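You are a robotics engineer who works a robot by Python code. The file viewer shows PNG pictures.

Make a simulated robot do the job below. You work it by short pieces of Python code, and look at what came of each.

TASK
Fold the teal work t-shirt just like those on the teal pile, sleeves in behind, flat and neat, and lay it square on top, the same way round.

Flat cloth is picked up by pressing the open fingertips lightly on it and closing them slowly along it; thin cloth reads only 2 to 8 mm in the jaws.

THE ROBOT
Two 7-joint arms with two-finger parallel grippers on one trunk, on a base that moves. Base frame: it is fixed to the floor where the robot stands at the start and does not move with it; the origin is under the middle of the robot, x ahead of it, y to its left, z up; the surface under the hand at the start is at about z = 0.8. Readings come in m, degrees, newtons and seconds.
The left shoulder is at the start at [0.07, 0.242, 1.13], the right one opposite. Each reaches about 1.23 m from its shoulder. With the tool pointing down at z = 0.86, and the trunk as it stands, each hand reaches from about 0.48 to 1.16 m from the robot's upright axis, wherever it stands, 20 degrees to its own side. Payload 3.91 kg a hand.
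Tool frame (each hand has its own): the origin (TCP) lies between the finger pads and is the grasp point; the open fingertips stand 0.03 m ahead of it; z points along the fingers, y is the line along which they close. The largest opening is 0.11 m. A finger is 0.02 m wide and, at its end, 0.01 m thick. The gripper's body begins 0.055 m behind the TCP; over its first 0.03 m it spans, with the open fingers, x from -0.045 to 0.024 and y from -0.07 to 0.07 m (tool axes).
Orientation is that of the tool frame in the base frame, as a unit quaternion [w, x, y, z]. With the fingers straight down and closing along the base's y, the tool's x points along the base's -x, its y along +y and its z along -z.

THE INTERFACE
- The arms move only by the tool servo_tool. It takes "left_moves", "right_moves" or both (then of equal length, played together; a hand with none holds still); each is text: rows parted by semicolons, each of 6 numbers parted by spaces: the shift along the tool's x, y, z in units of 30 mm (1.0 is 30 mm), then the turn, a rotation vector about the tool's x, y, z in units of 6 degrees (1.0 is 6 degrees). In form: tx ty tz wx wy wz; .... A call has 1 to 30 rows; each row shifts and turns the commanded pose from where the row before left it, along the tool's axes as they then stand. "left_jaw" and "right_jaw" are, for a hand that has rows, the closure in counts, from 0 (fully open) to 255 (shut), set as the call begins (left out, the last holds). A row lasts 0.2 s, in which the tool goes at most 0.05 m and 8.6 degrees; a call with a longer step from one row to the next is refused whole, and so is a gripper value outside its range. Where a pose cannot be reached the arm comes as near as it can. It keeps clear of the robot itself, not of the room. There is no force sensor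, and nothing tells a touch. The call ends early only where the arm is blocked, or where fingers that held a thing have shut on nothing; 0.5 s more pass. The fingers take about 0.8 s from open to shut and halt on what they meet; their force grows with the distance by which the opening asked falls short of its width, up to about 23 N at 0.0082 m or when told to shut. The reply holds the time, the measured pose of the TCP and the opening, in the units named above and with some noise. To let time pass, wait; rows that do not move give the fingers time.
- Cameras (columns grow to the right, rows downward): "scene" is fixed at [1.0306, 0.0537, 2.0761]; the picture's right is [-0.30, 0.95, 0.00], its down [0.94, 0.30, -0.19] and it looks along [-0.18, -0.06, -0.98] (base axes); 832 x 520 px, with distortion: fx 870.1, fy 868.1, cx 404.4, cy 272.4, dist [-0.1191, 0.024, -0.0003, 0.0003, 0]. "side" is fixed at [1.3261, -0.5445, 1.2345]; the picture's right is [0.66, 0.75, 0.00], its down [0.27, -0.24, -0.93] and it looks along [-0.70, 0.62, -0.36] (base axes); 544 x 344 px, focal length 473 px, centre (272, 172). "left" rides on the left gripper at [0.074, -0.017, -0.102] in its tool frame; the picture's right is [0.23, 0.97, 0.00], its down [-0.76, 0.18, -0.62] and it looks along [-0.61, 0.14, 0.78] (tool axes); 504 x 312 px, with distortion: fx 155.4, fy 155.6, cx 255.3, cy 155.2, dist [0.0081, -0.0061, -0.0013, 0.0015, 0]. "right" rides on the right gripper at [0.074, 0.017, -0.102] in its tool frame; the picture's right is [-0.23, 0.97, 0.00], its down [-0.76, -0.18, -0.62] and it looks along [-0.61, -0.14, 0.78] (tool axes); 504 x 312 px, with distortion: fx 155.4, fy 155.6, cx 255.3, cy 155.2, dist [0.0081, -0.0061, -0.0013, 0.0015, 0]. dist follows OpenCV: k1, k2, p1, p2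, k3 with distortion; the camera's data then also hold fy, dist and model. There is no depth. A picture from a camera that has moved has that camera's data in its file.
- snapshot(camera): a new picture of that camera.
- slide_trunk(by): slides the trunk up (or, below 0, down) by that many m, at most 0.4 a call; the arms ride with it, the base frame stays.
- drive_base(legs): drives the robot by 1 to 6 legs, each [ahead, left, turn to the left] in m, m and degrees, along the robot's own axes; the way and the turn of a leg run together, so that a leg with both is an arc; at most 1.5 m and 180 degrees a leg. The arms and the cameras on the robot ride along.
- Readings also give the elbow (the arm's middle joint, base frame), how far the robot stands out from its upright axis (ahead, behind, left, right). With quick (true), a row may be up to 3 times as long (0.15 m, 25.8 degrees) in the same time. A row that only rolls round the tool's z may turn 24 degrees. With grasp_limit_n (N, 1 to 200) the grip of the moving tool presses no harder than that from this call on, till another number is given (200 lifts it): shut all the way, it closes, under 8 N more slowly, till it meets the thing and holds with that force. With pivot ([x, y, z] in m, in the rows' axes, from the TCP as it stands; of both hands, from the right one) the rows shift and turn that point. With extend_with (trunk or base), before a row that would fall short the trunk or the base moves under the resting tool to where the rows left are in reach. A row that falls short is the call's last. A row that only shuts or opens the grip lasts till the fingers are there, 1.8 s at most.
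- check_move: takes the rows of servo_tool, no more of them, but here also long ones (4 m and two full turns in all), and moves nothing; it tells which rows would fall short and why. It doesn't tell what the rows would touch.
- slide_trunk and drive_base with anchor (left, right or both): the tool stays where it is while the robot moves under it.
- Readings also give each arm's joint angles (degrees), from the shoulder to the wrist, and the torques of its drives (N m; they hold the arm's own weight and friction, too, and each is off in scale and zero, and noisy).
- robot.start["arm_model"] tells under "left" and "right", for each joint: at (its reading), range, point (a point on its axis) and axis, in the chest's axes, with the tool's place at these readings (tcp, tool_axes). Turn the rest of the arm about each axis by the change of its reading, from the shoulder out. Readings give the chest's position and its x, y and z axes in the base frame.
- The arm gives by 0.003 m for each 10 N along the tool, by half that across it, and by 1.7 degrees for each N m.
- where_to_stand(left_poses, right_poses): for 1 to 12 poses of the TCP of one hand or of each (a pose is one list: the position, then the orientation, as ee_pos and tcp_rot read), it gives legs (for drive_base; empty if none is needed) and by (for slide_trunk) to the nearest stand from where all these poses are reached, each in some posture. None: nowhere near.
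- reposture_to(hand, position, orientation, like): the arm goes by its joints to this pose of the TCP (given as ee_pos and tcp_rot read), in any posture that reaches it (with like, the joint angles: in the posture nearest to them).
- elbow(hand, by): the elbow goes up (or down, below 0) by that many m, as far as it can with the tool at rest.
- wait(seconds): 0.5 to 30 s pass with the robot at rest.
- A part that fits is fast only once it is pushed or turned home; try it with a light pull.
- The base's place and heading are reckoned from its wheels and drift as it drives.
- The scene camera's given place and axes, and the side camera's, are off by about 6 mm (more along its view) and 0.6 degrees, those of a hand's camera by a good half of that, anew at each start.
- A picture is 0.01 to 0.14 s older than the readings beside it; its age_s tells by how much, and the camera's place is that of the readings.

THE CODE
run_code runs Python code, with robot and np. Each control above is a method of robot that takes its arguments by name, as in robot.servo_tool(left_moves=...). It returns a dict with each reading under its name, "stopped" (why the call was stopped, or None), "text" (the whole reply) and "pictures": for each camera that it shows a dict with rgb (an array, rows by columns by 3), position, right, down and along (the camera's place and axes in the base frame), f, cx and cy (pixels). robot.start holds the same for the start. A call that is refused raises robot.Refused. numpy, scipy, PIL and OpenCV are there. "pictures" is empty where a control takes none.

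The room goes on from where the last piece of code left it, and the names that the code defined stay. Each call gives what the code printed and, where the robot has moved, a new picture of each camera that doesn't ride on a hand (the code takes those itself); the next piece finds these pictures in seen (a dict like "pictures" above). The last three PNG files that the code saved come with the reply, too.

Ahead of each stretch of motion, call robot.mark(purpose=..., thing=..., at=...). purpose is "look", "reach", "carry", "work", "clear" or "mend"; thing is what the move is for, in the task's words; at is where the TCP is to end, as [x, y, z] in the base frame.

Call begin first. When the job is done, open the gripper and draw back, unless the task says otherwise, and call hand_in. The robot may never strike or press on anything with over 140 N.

Request:
begin()

```text
The code runs in /workdir/runs/start0.
t: 0.0
left_ee_pos: [0.7043, 0.2633, 1.0862]
left_tcp_rot: [0.0, 0.0, 1.0, 0.001]
left_gripper_width: 0.11
left_joint angles: [102.7, 55.0, -88.5, 112.4, -79.2, 97.9, -121.7]
left_joint torques: [38.2, -4.03, 14.96, 2.37, -0.06, -0.36, -0.16]
left_elbow: [0.402, 0.664, 1.206]
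right_ee_pos: [0.8317, -0.3086, 1.0417]
right_tcp_rot: [-0.001, 0.0, 1.0, -0.001]
right_gripper_width: 0.11
right_joint angles: [96.4, 49.9, -87.3, 94.5, -85.6, 97.0, -135.0]
right_joint torques: [46.93, -2.46, 19.16, 0.64, -0.02, 0.23, -0.59]
right_elbow: [0.444, -0.632, 1.174]
trunk travel left (down, up): [-0.575, 0.365]
robot x, y, heading: [0.003, -0.0041, 0.1]
stands out: [0.89, 0.27, 0.75, 0.72]
chest position: [0.011, 0.0, 1.1297]
chest axes: [[1.0, 0.0, -0.0097], [0.0, 1.0, 0.0], [0.0097, 0.0, 1.0]]
at 0 s; pictures: scene, side
```

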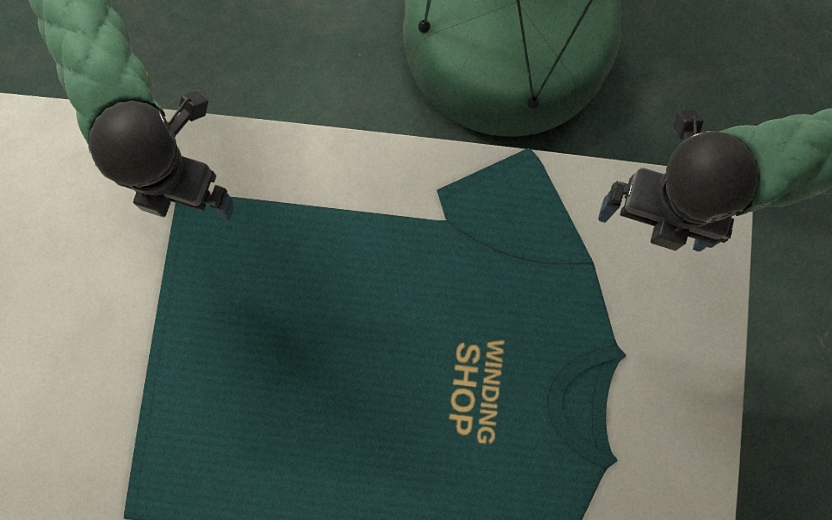

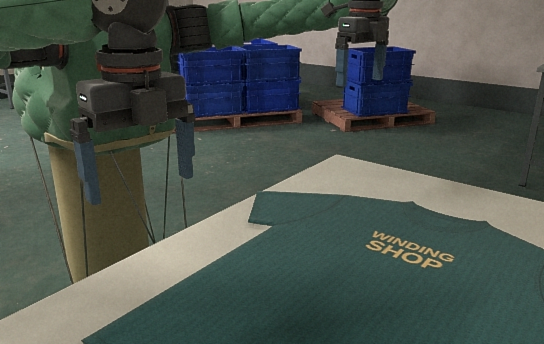

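```python
from PIL import Image
import cv2, json
print(robot.start.keys())
print(robot.start['arm_model'])
P={}
for c in ['scene','side','left','right']:
    r=robot.snapshot(camera=c)
    p=r['pictures'][c]; P[c]=p
    print(c,{k:v for k,v in p.items() if k!='rgb'})
def save(p,name,s=2):
    im=Image.fromarray(p['rgb'] if isinstance(p,dict) else p); im=im.resize((int(im.width*s),int(im.height*s)),Image.LANCZOS); im.save(name)
save(P['scene'],'scene.png',2);save(P['left'],'left.png',2.5);save(P['right'],'right.png',2.5)
```

```text
dict_keys(['stopped', 'text', 't', 'left_ee_pos', 'left_tcp_rot', 'left_gripper_width', 'left_joint angles', 'left_joint torques', 'left_elbow', 'right_ee_pos', 'right_tcp_rot', 'right_gripper_width', 'right_joint angles', 'right_joint torques', 'right_elbow', 'trunk travel left (down, up)', 'robot x, y, heading', 'stands out', 'chest position', 'chest axes', 'pictures', 'arm_model'])
{'left': {'at': [102.68, 54.96, -88.54, 112.45, -79.19, 97.87, -121.68], 'range': [[-66.0, 170.0], [-23.0, 147.0], [-147.0, 147.0], [2.0, 144.0], [-164.0, 164.0], [-115.0, 115.0], [-172.0, 172.0]], 'point': [[0.059, 0.1559, 0.0013], [0.059, 0.2425, 0.0013], [0.1496, 0.3753, 0.0227], [0.3906, 0.664, 0.0803], [0.5036, 0.5492, 0.1111], [0.6793, 0.263, 0.1607], [0.6804, 0.2631, 0.1057]], 'axis': [[0.0, -1.0, 0.0], [-0.229, 0.0, 0.9734], [-0.5589, -0.8187, -0.1315], [0.2492, -0.0146, -0.9683], [-0.5175, 0.8431, -0.1459], [0.8508, 0.5252, 0.0173], [-0.0195, -0.0014, 0.9998]], 'slides': [False, False, False, False, False, False, False], 'tcp': [0.683, 0.2633, -0.0293], 'tool_axes': [[-0.9998, 0.0, -0.0195], [0.0, 1.0, 0.0014], [0.0195, 0.0014, -0.9998]]}, 'right': {'at': [96.42, 49.9, -87.28, 94.54, -85.64, 96.98, -134.96], 'range': [[-66.0, 170.0], [-23.0, 147.0], [-147.0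, 147.0], [2.0, 144.0], [-164.0, 164.0], [-115.0, 115.0], [-172.0, 172.0]], 'point': [[0.059, -0.1559, 0.0013], [0.059, -0.2425, 0.0013], [0.1627, -0.3666, 0.014], [0.4327, -0.6323, 0.0488], [0.5703, -0.5466, 0.0734], [0.8078, -0.3083, 0.1187], [0.8088, -0.3084, 0.0637]], 'axis': [[0.0, -1.0, 0.0], [0.1215, 0.0, -0.9926], [0.6393, -0.7649, 0.0782], [-0.1573, -0.0305, 0.9871], [0.6997, 0.7019, 0.1332], [-0.7069, 0.7072, -0.0137], [0.0181, -0.0013, -0.9998]], 'slides': [False, False, False, False, False, False, False], 'tcp': [0.8112, -0.3086, -0.0713], 'tool_axes': [[-0.9998, 0.0008, -0.0181], [0.0009, 1.0, -0.0013], [0.0181, -0.0013, -0.9998]]}}
scene {'position': array([1.0306, 0.0537, 2.0761]), 'right': array([-0.3005,  0.9538,  0.    ]), 'down': array([ 0.9366,  0.2951, -0.1892]), 'along': array([-0.1804, -0.0568, -0.9819]), 'f': 870.1, 'cx': 404.4, 'cy': 272.4, 'fy': 868.1, 'dist': array([-0.1191,  0.024 , -0.0003,  0.0003,  0.    ]), 'model': 'radial', 'age_s': 0.095}
side {'position': array([ 1.3261, -0.5445,  1.2345]), 'right': array([0.6613, 0.7501, 0.    ]), 'down': array([ 0.2689, -0.237 , -0.9336]), 'along': array([-0.7003,  0.6174, -0.3584]), 'f': 472.6, 'cx': 272.0, 'cy': 172.0, 'age_s': 0.118}
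left {'position': array([0.6308, 0.2456, 1.1879]), 'right': array([-0.2283,  0.9736,  0.0015]), 'down': array([0.7607, 0.1774, 0.6244]), 'along': array([ 0.6076,  0.1436, -0.7811]), 'f': 155.4, 'cx': 255.3, 'cy': 155.2, 'fy': 155.6, 'dist': array([ 0.0081, -0.0061, -0.0013,  0.0015,  0.    ]), 'model': 'radial', 'age_s': 0.118}
right {'position': array([ 0.7565, -0.291 ,  1.1433]), 'right': array([ 2.270e-01,  9.739e-01, -8.000e-04]), 'down': array([ 0.7617, -0.1769,  0.6233]), 'along': array([ 0.6068, -0.1421, -0.782 ]), 'f': 155.4, 'cx': 255.3, 'cy': 155.2, 'fy': 155.6, 'dist': array([ 0.0081, -0.0061, -0.0013,  0.0015,  0.    ]), 'model': 'radial', 'age_s': 0.11}
at 0 s; pictures: scene.png, left.png, right.png
```

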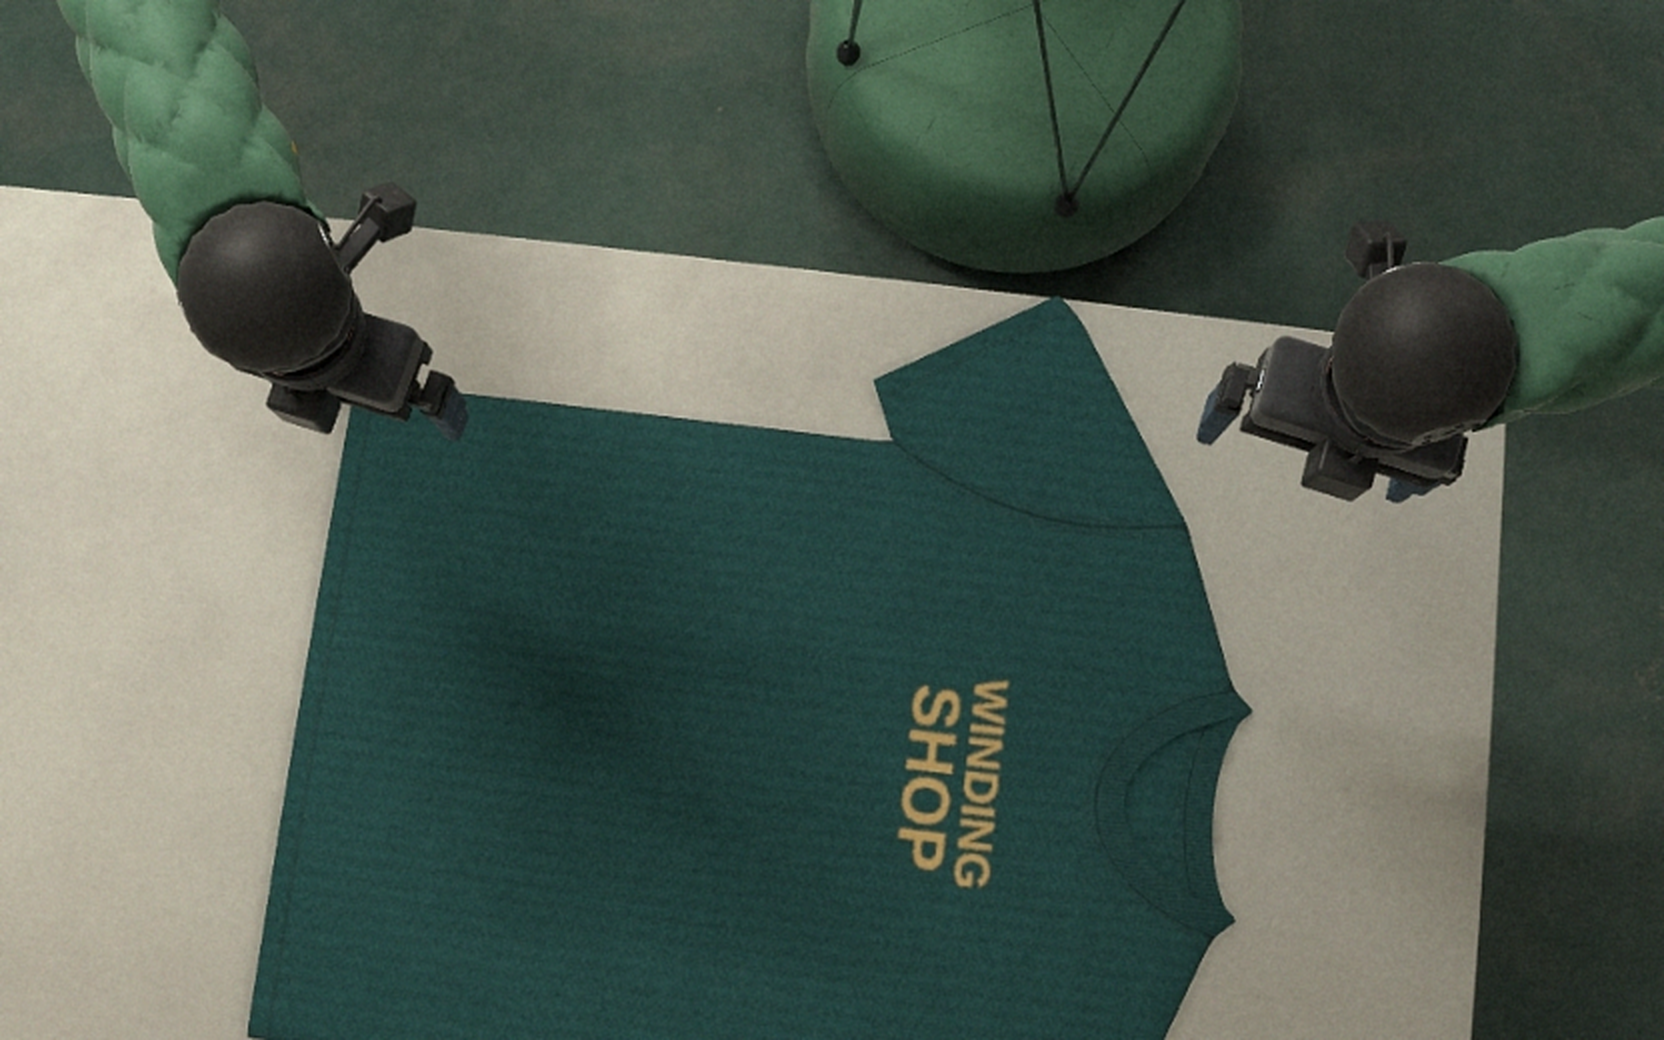

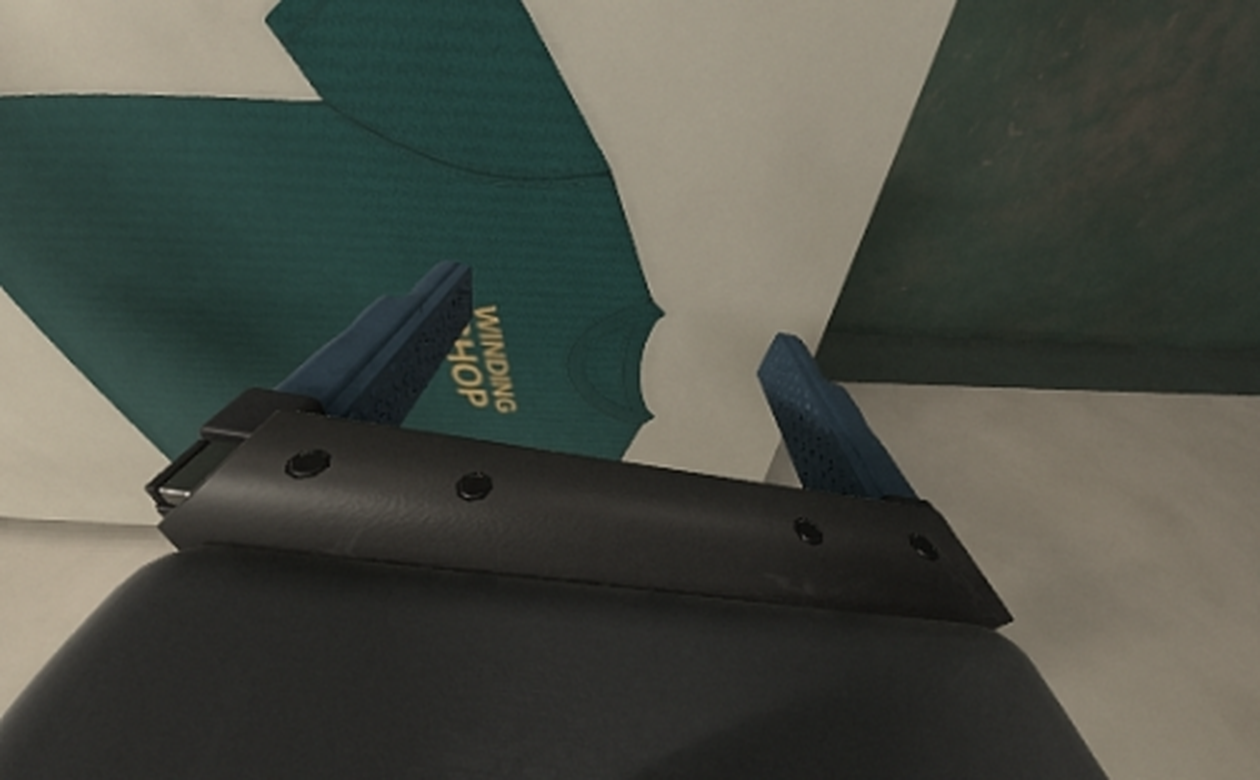

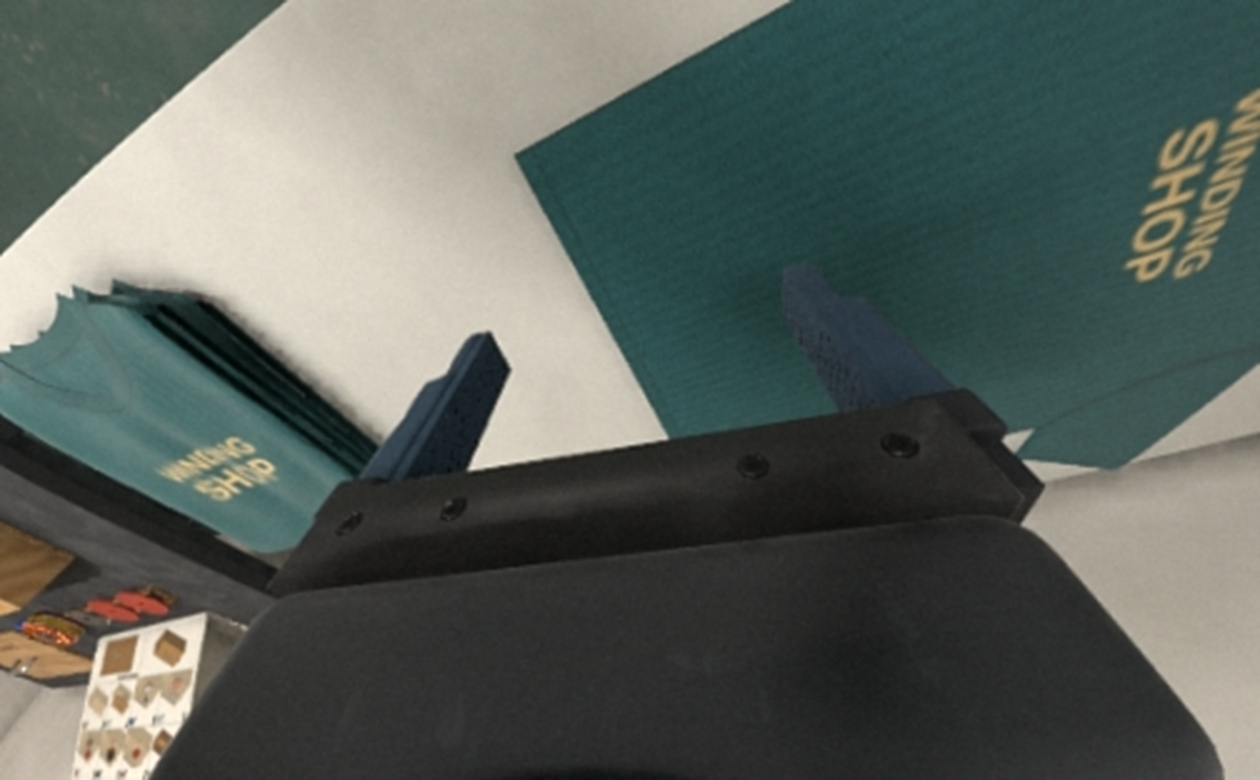

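```python
def K_of(p):
    return np.array([[p['f'],0,p['cx']],[0,p.get('fy',p['f']),p['cy']],[0,0,1.]]), np.array(p.get('dist',np.zeros(5)),float)
def R_of(p): return np.array([p['right'],p['down'],p['along']],float)
def proj(p,X):
    X=np.atleast_2d(np.array(X,float)); c=(X-p['position'])@R_of(p).T
    K,d=K_of(p)
    z=np.where(c[:,2]>1e-3,c[:,2],np.nan)
    x=c[:,0]/z;y=c[:,1]/z;r2=x*x+y*y
    lim=5.0 if p['f']<200 else 1.0
    r2=np.where(r2>lim,np.nan,r2)
    k=1+d[0]*r2+d[1]*r2**2+d[4]*r2**3
    xd=x*k+2*d[2]*x*y+d[3]*(r2+2*x*x); yd=y*k+d[2]*(r2+2*y*y)+2*d[3]*x*y
    return np.stack([K[0,0]*xd+K[0,2],K[1,1]*yd+K[1,2]],1)
def ray(p,uv):
    K,d=K_of(p)
    n=cv2.undistortPointsIter(np.array(uv,float).reshape(-1,1,2),K,d,None,None,(3,100,1e-9)).reshape(-1,2)
    v=np.c_[n,np.ones(len(n))]@R_of(p)
    return v/np.linalg.norm(v,axis=1,keepdims=True)
def onz(p,uv,z=0.8):
    v=ray(p,uv); t=(z-p['position'][2])/v[:,2]
    return p['position']+v*t[:,None]
def tri(obs):
    A=np.zeros((3,3));b=np.zeros(3)
    for p,uv in obs:
        v=ray(p,[uv])[0];M=np.eye(3)-np.outer(v,v);A+=M;b+=M@p['position']
    X=np.linalg.solve(A,b)
    res=[np.linalg.norm(np.cross(X-p['position'],ray(p,[uv])[0])) for p,uv in obs]
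    return X,np.round(res,4)
def ortho(p,z=0.8,xr=(0.3,1.6),yr=(-1.3,0.6),ppm=800,grid=0.1,gain=1.0):
    # image: up=+x, left=+y
    H=int((xr[1]-xr[0])*ppm);W=int((yr[1]-yr[0])*ppm)
    xs=xr[1]-np.arange(H)/ppm; ys=yr[1]-np.arange(W)/ppm
    X,Y=np.meshgrid(xs,ys,indexing='ij')
    uv=proj(p,np.c_[X.ravel(),Y.ravel(),np.full(X.size,z)])
    uv=np.nan_to_num(uv,nan=-100).astype(np.float32).reshape(H,W,2)
    im=cv2.remap(p['rgb'],uv[...,0],uv[...,1],cv2.INTER_CUBIC)
    im=np.clip(im.astype(float)*gain,0,255).astype(np.uint8)
    if grid:
        ov=im.copy()
        for x in np.arange(np.ceil(xr[0]/grid)*grid,xr[1],grid):
            r=int(round((xr[1]-x)*ppm));cv2.line(ov,(0,r),(W,r),(255,255,0),1);cv2.putText(im,'%.2f'%x,(2,r-2),0,0.45,(255,60,60),1);cv2.putText(ov,'%.2f'%x,(2,r-2),0,0.45,(255,60,60),1)
        for y in np.arange(np.ceil(yr[0]/grid)*grid,yr[1],grid):
            c=int(round((yr[1]-y)*ppm));cv2.line(ov,(c,0),(c,H),(255,255,0),1);cv2.putText(im,'%.2f'%y,(c+2,12),0,0.45,(255,60,60),1);cv2.putText(ov,'%.2f'%y,(c+2,12),0,0.45,(255,60,60),1)
        im=cv2.addWeighted(im,0.72,ov,0.28,0)
    return im
for c in ['scene','left','right']:
    save(ortho(P[c],gain=1.2),'o_%s.png'%c,1)
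print('collar1',tri([(P['scene'],(1252/2,711/2)),(P['left'],(663/2.5,314/2.5)),(P['side'],(413,202))]))
print('collar2',tri([(P['scene'],(1235/2,921/2)),(P['left'],(654/2.5,417/2.5)),(P['side'],(486,221))]))
print('sleeve',tri([(P['scene'],(874/2,380/2)),(P['left'],(266/2.5,20/2.5)),(P['side'],(248,222))]))
print('armpit',tri([(P['scene'],(891/2,440/2)),(P['left'],(323/2.5,100/2.5)),(P['side'],(272,226))]))
```

```text
collar1 (array([0.81950512, 0.32321722, 0.80020975]), array([0.0071, 0.0057, 0.0046]))
collar2 (array([0.97048431, 0.35191328, 0.80151572]), array([0.0063, 0.0052, 0.0046]))
sleeve (array([ 0.65985916, -0.01775396,  0.80462222]), array([0.0067, 0.0048, 0.0037]))
armpit (array([0.70127819, 0.00910634, 0.8024338 ]), array([0.0058, 0.0043, 0.0033]))
at 0 s; pictures: o_scene.png, o_left.png, o_right.png
```

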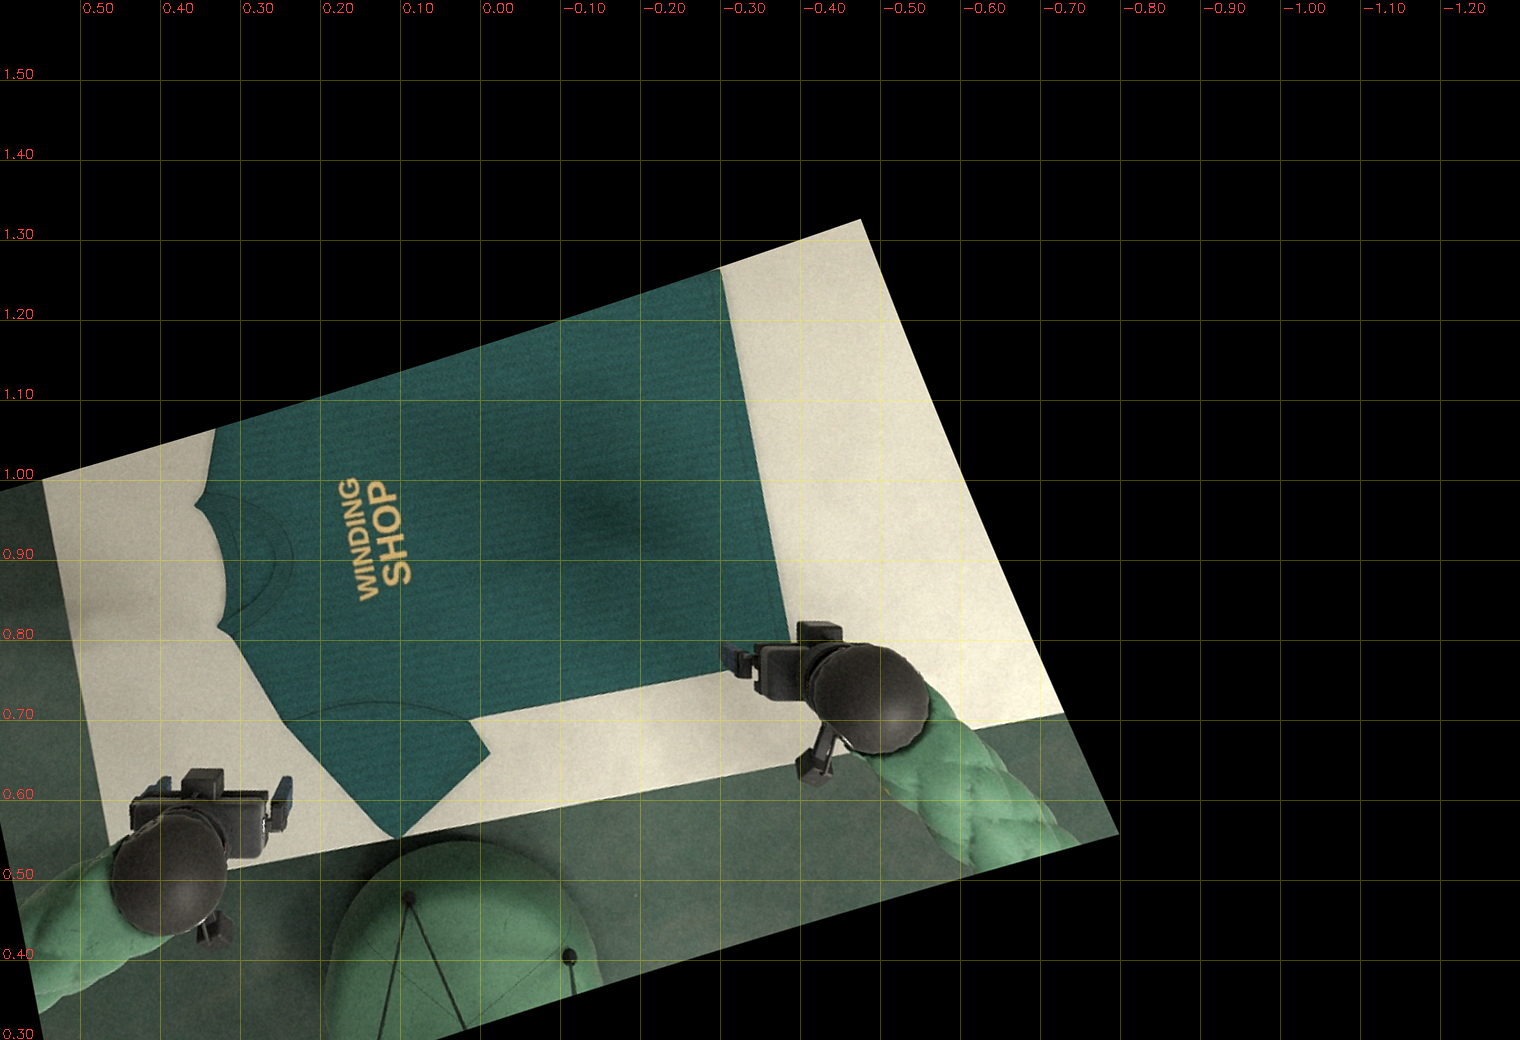

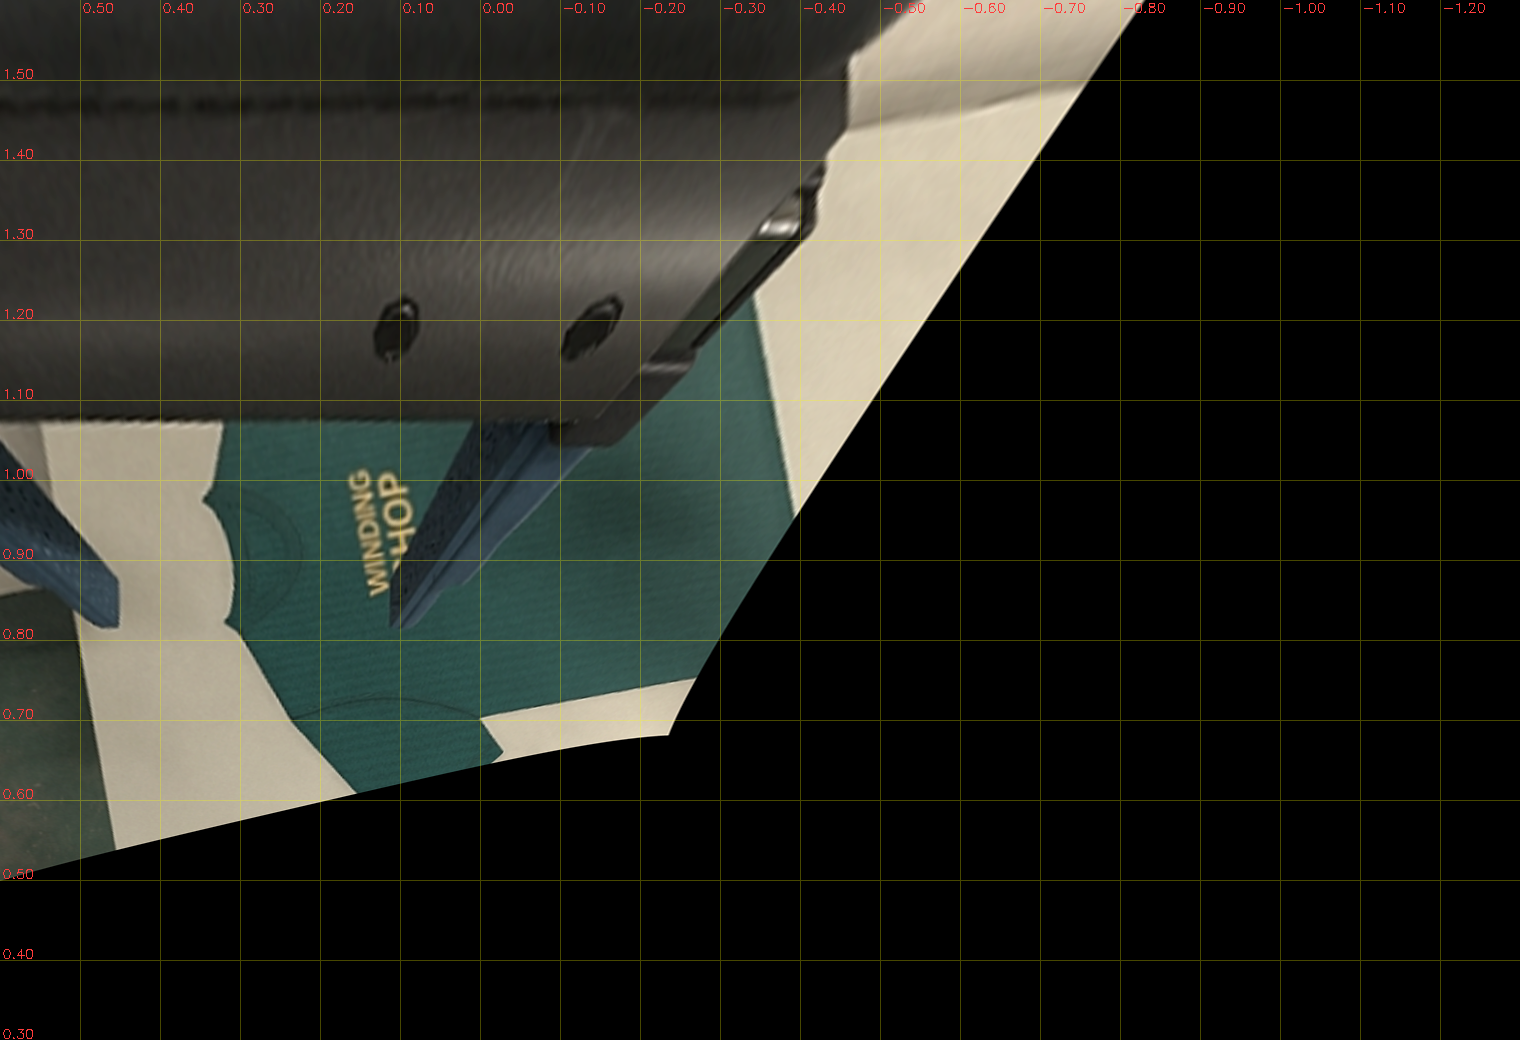

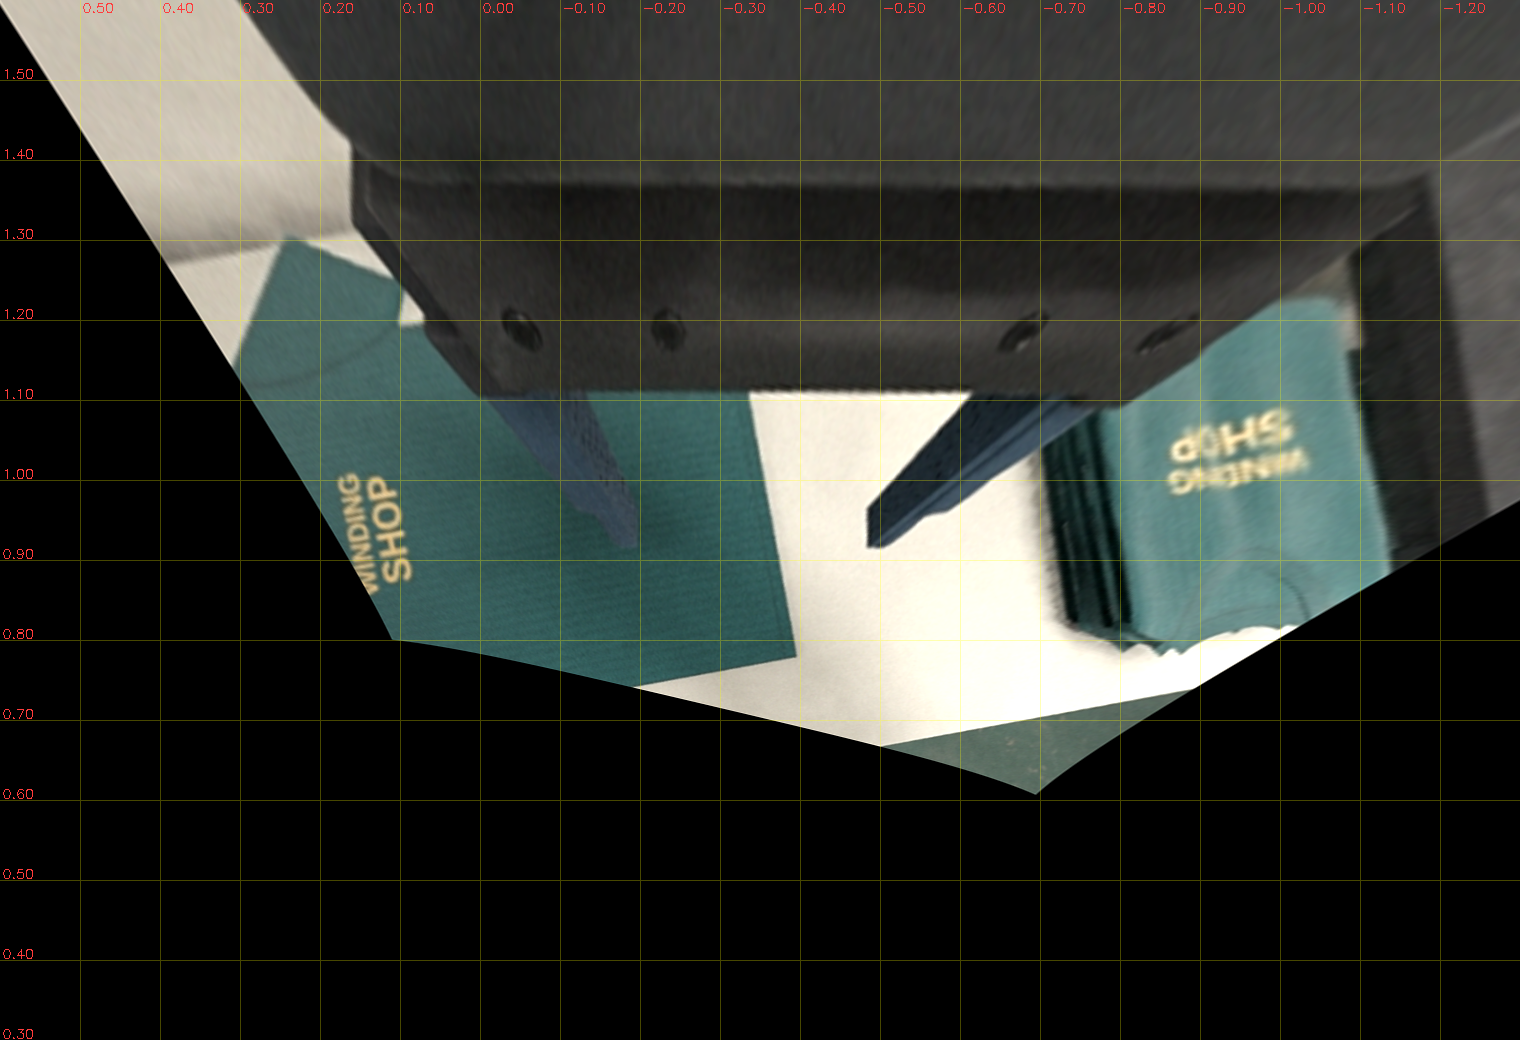

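```python
def snap(c,n=4):
    ps=[robot.snapshot(camera=c)['pictures'][c] for _ in range(n)]
    p=dict(ps[-1]); p['rgb']=np.mean([q['rgb'].astype(float) for q in ps],0).round().astype(np.uint8)
    for k in ['position','right','down','along']: p[k]=np.mean([q[k] for q in ps],0)
    return p
def crop(p,box,name,s=6,gamma=0.7):
    a=(p['rgb'] if isinstance(p,dict) else p)[box[1]:box[3],box[0]:box[2]]
    a=(255*(a/255.)**gamma).astype(np.uint8); save(a,name,s)
P0={c:snap(c,6) for c in ['scene','side','left','right']}
crop(P0['right'],(0,90,190,270),'a.png',6,0.6)
crop(P0['side'],(0,0,544,344),'b.png',2.5,0.8)
crop(P0['scene'],(400,130,700,520),'c.png',3,0.7)
print(onz(P0['left'],[(830/2.5,380/2.5),(1250/2.5,394/2.5),(830/2.5,335/2.5),(1250/2.5,345/2.5)],0.0))
```

```text
[[1.34985612 1.17244126 0.        ]
 [1.03096105 2.87602594 0.        ]
 [1.16969848 1.06696264 0.        ]
 [0.85697428 2.59623118 0.        ]]
at 0 s; pictures: a.png, b.png, c.png
```

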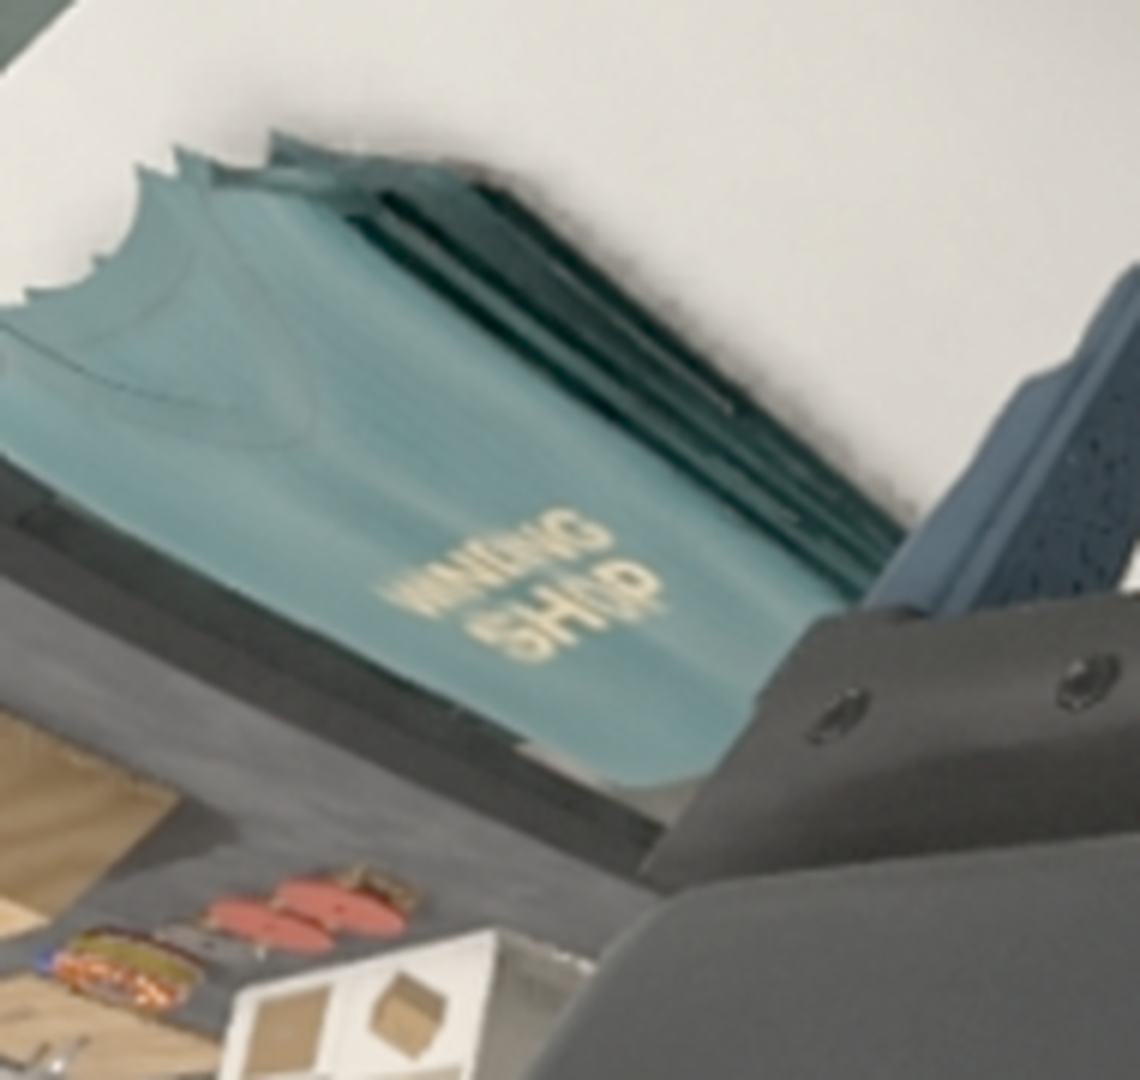

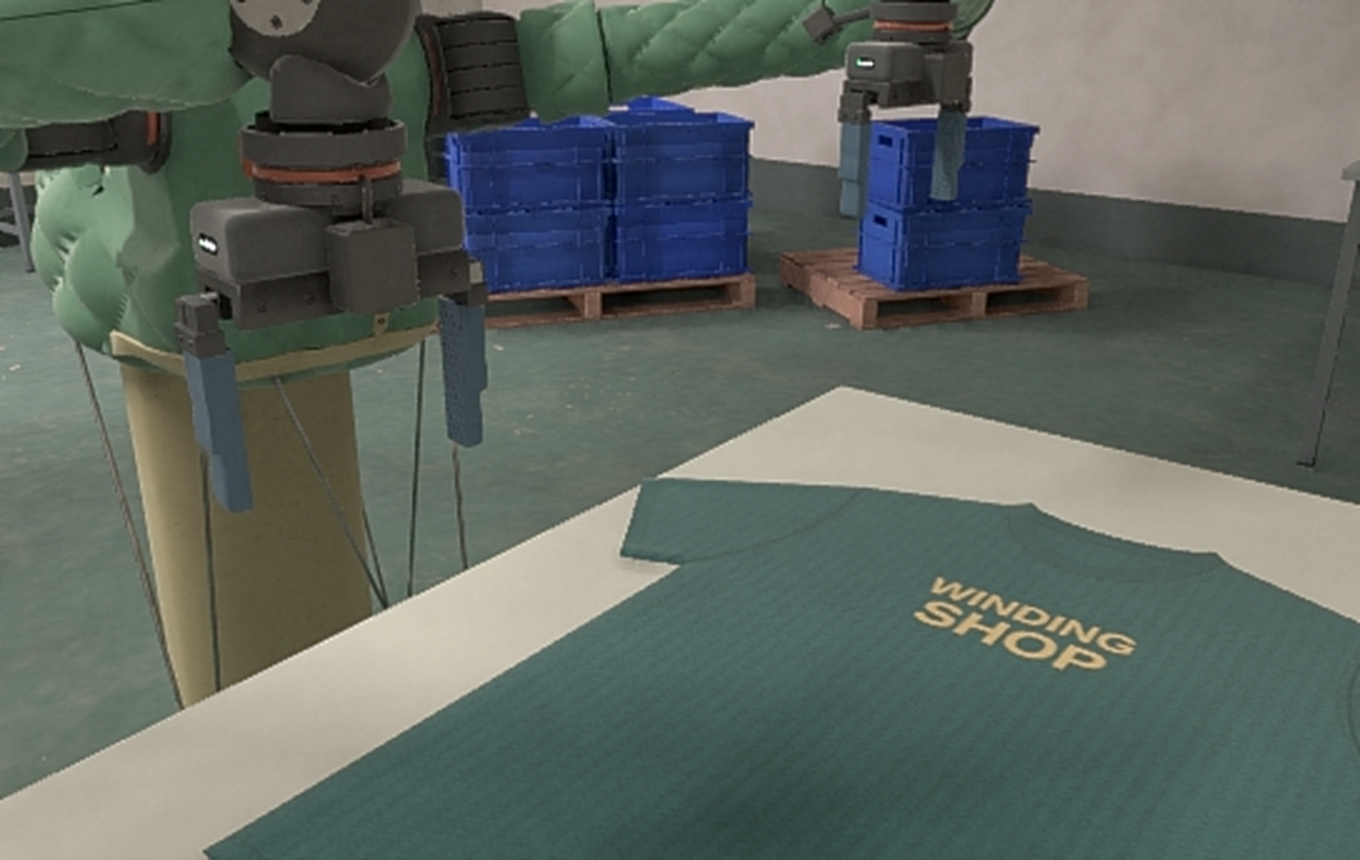

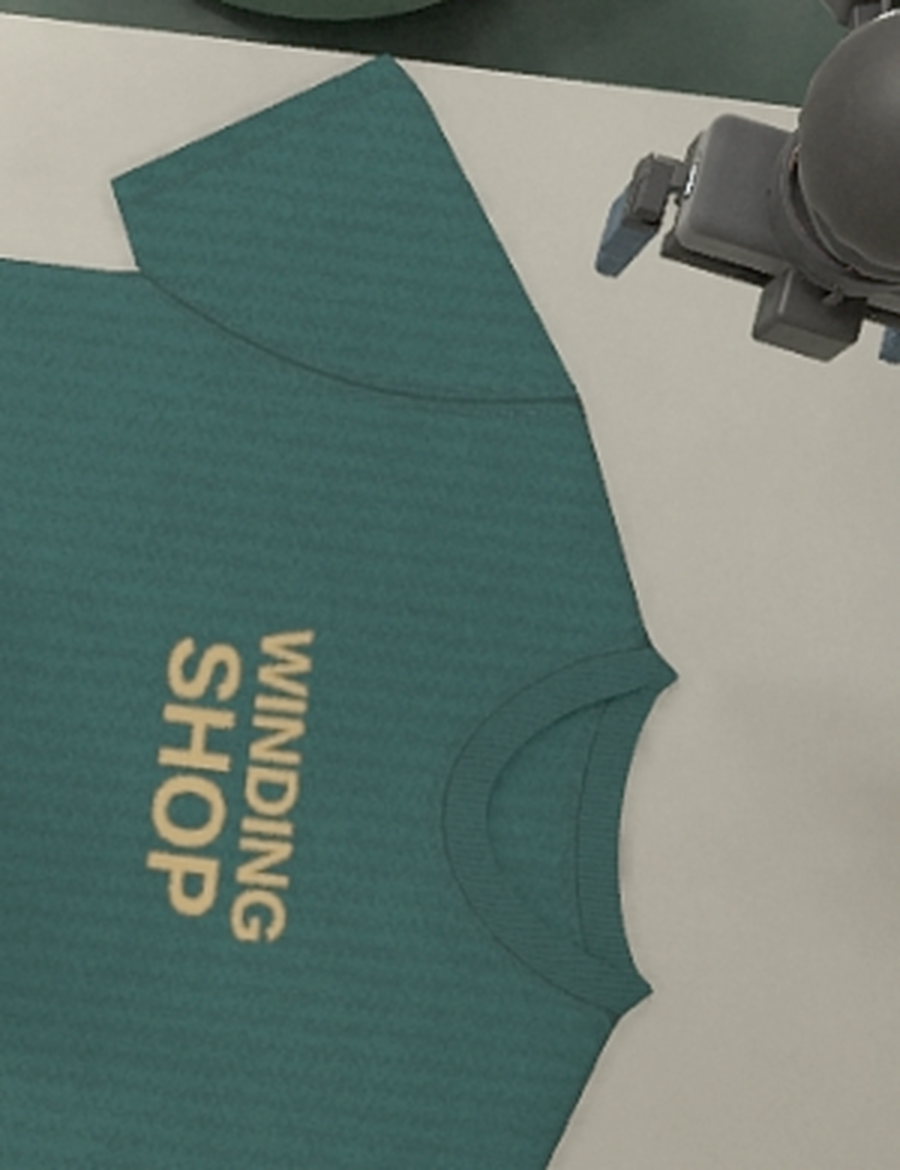

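```python
from scipy.spatial.transform import Rotation as Rot, Slerp
e=onz(P0['scene'],[(0,93),(200,114),(400,135.5),(660,165.5)]); print(e, np.degrees(np.arctan2(e[0,0]-e[-1,0],e[-1,1]-e[0,1])))
TH=np.radians(10.8)
ED=np.array([np.cos(TH),np.sin(TH),0]);EL=np.array([-np.sin(TH),np.cos(TH),0]);EZ=np.array([0,0,1.])
RT=np.array([ED,EL,EZ]) # base->table
def toT(X): return np.array(X,float)@RT.T
def toB(X): return np.array(X,float)@RT
def camT(p):
    q=dict(p)
    for k in ['position','right','down','along']: q[k]=toT(p[k])
    return q
np.set_printoptions(precision=4,suppress=True,linewidth=160)
S=camT(P0['scene'])
pts={'collarN':(400+678/3,130+677/3),'collarF':(400+653/3,130+991/3),'neckbaseN':(400+648/3,130+643/3),'neckbaseF':(400+620/3,130+1016/3),'shoulderN':(400+580/3,130+398/3),'sleeveTipN':(400+388/3,130+54/3),'sleeveLowN':(400+111/3,130+182/3),'armpitN':(400+137/3,130+271/3),'hemF':(124,517.5),'hemN~':(173.5,210),'sideN':(235,197.5),'W':(400+312/3,130+632/3),'G':(400+283/3,130+940/3),'S':(400+168/3,130+637/3),'P':(400+147/3,130+900/3)}
for k,v in pts.items(): print(k,onz(S,[(v[0]-.5,v[1]-.5)],0.802)[0])
print('edge',toT(e))
Rr=camT(P0['right'])
print('right cam: hemN',onz(Rr,[(515/2.5-.5,155/2.5-.5)],0.802),'sleeve far',onz(Rr,[(1115/2.5-.5,469/2.5-.5),(1020/2.5-.5,458/2.5-.5)],0.802))
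save(ortho(S,0.802,(0.5,1.35),(-0.7,0.4),1200,0.05,1.3),'a.png',1)
save(ortho(Rr,0.85,(0.5,1.35),(-1.5,-0.4),1200,0.05,1.1),'b.png',1)
```

```text
[[ 0.71085661 -0.72880891  0.8       ]
 [ 0.65094468 -0.40135684  0.8       ]
 [ 0.59227241 -0.09149156  0.8       ]
 [ 0.51605381  0.30664138  0.8       ]] 10.654710651923988
collarN [0.8646 0.17   0.802 ]
collarF [1.0182 0.1697 0.802 ]
neckbaseN [0.8495 0.1538 0.802 ]
neckbaseF [1.0318 0.1546 0.802 ]
shoulderN [0.7301 0.1105 0.802 ]
sleeveTipN [ 0.5612 -0.0013  0.802 ]
sleeveLowN [ 0.6462 -0.1353  0.802 ]
armpitN [ 0.691  -0.1172  0.802 ]
hemF [ 1.1844 -0.5301  0.802 ]
hemN~ [ 0.7225 -0.5312  0.802 ]
sideN [ 0.6923 -0.44    0.802 ]
W [ 0.8628 -0.0121  0.802 ]
G [ 1.0133 -0.0113  0.802 ]
S [ 0.8734 -0.0821  0.802 ]
P [ 1.0017 -0.0785  0.802 ]
edge [[ 0.5617 -0.8491  0.8   ]
 [ 0.5642 -0.5162  0.8   ]
 [ 0.5646 -0.2009  0.8   ]
 [ 0.5644  0.2045  0.8   ]]
right cam: hemN [[ 0.6917 -0.5328  0.802 ]] sleeve far [[ 1.321  -0.0119  0.802 ]
 [ 1.2423 -0.1329  0.802 ]]
at 0 s; pictures: a.png, b.png
```

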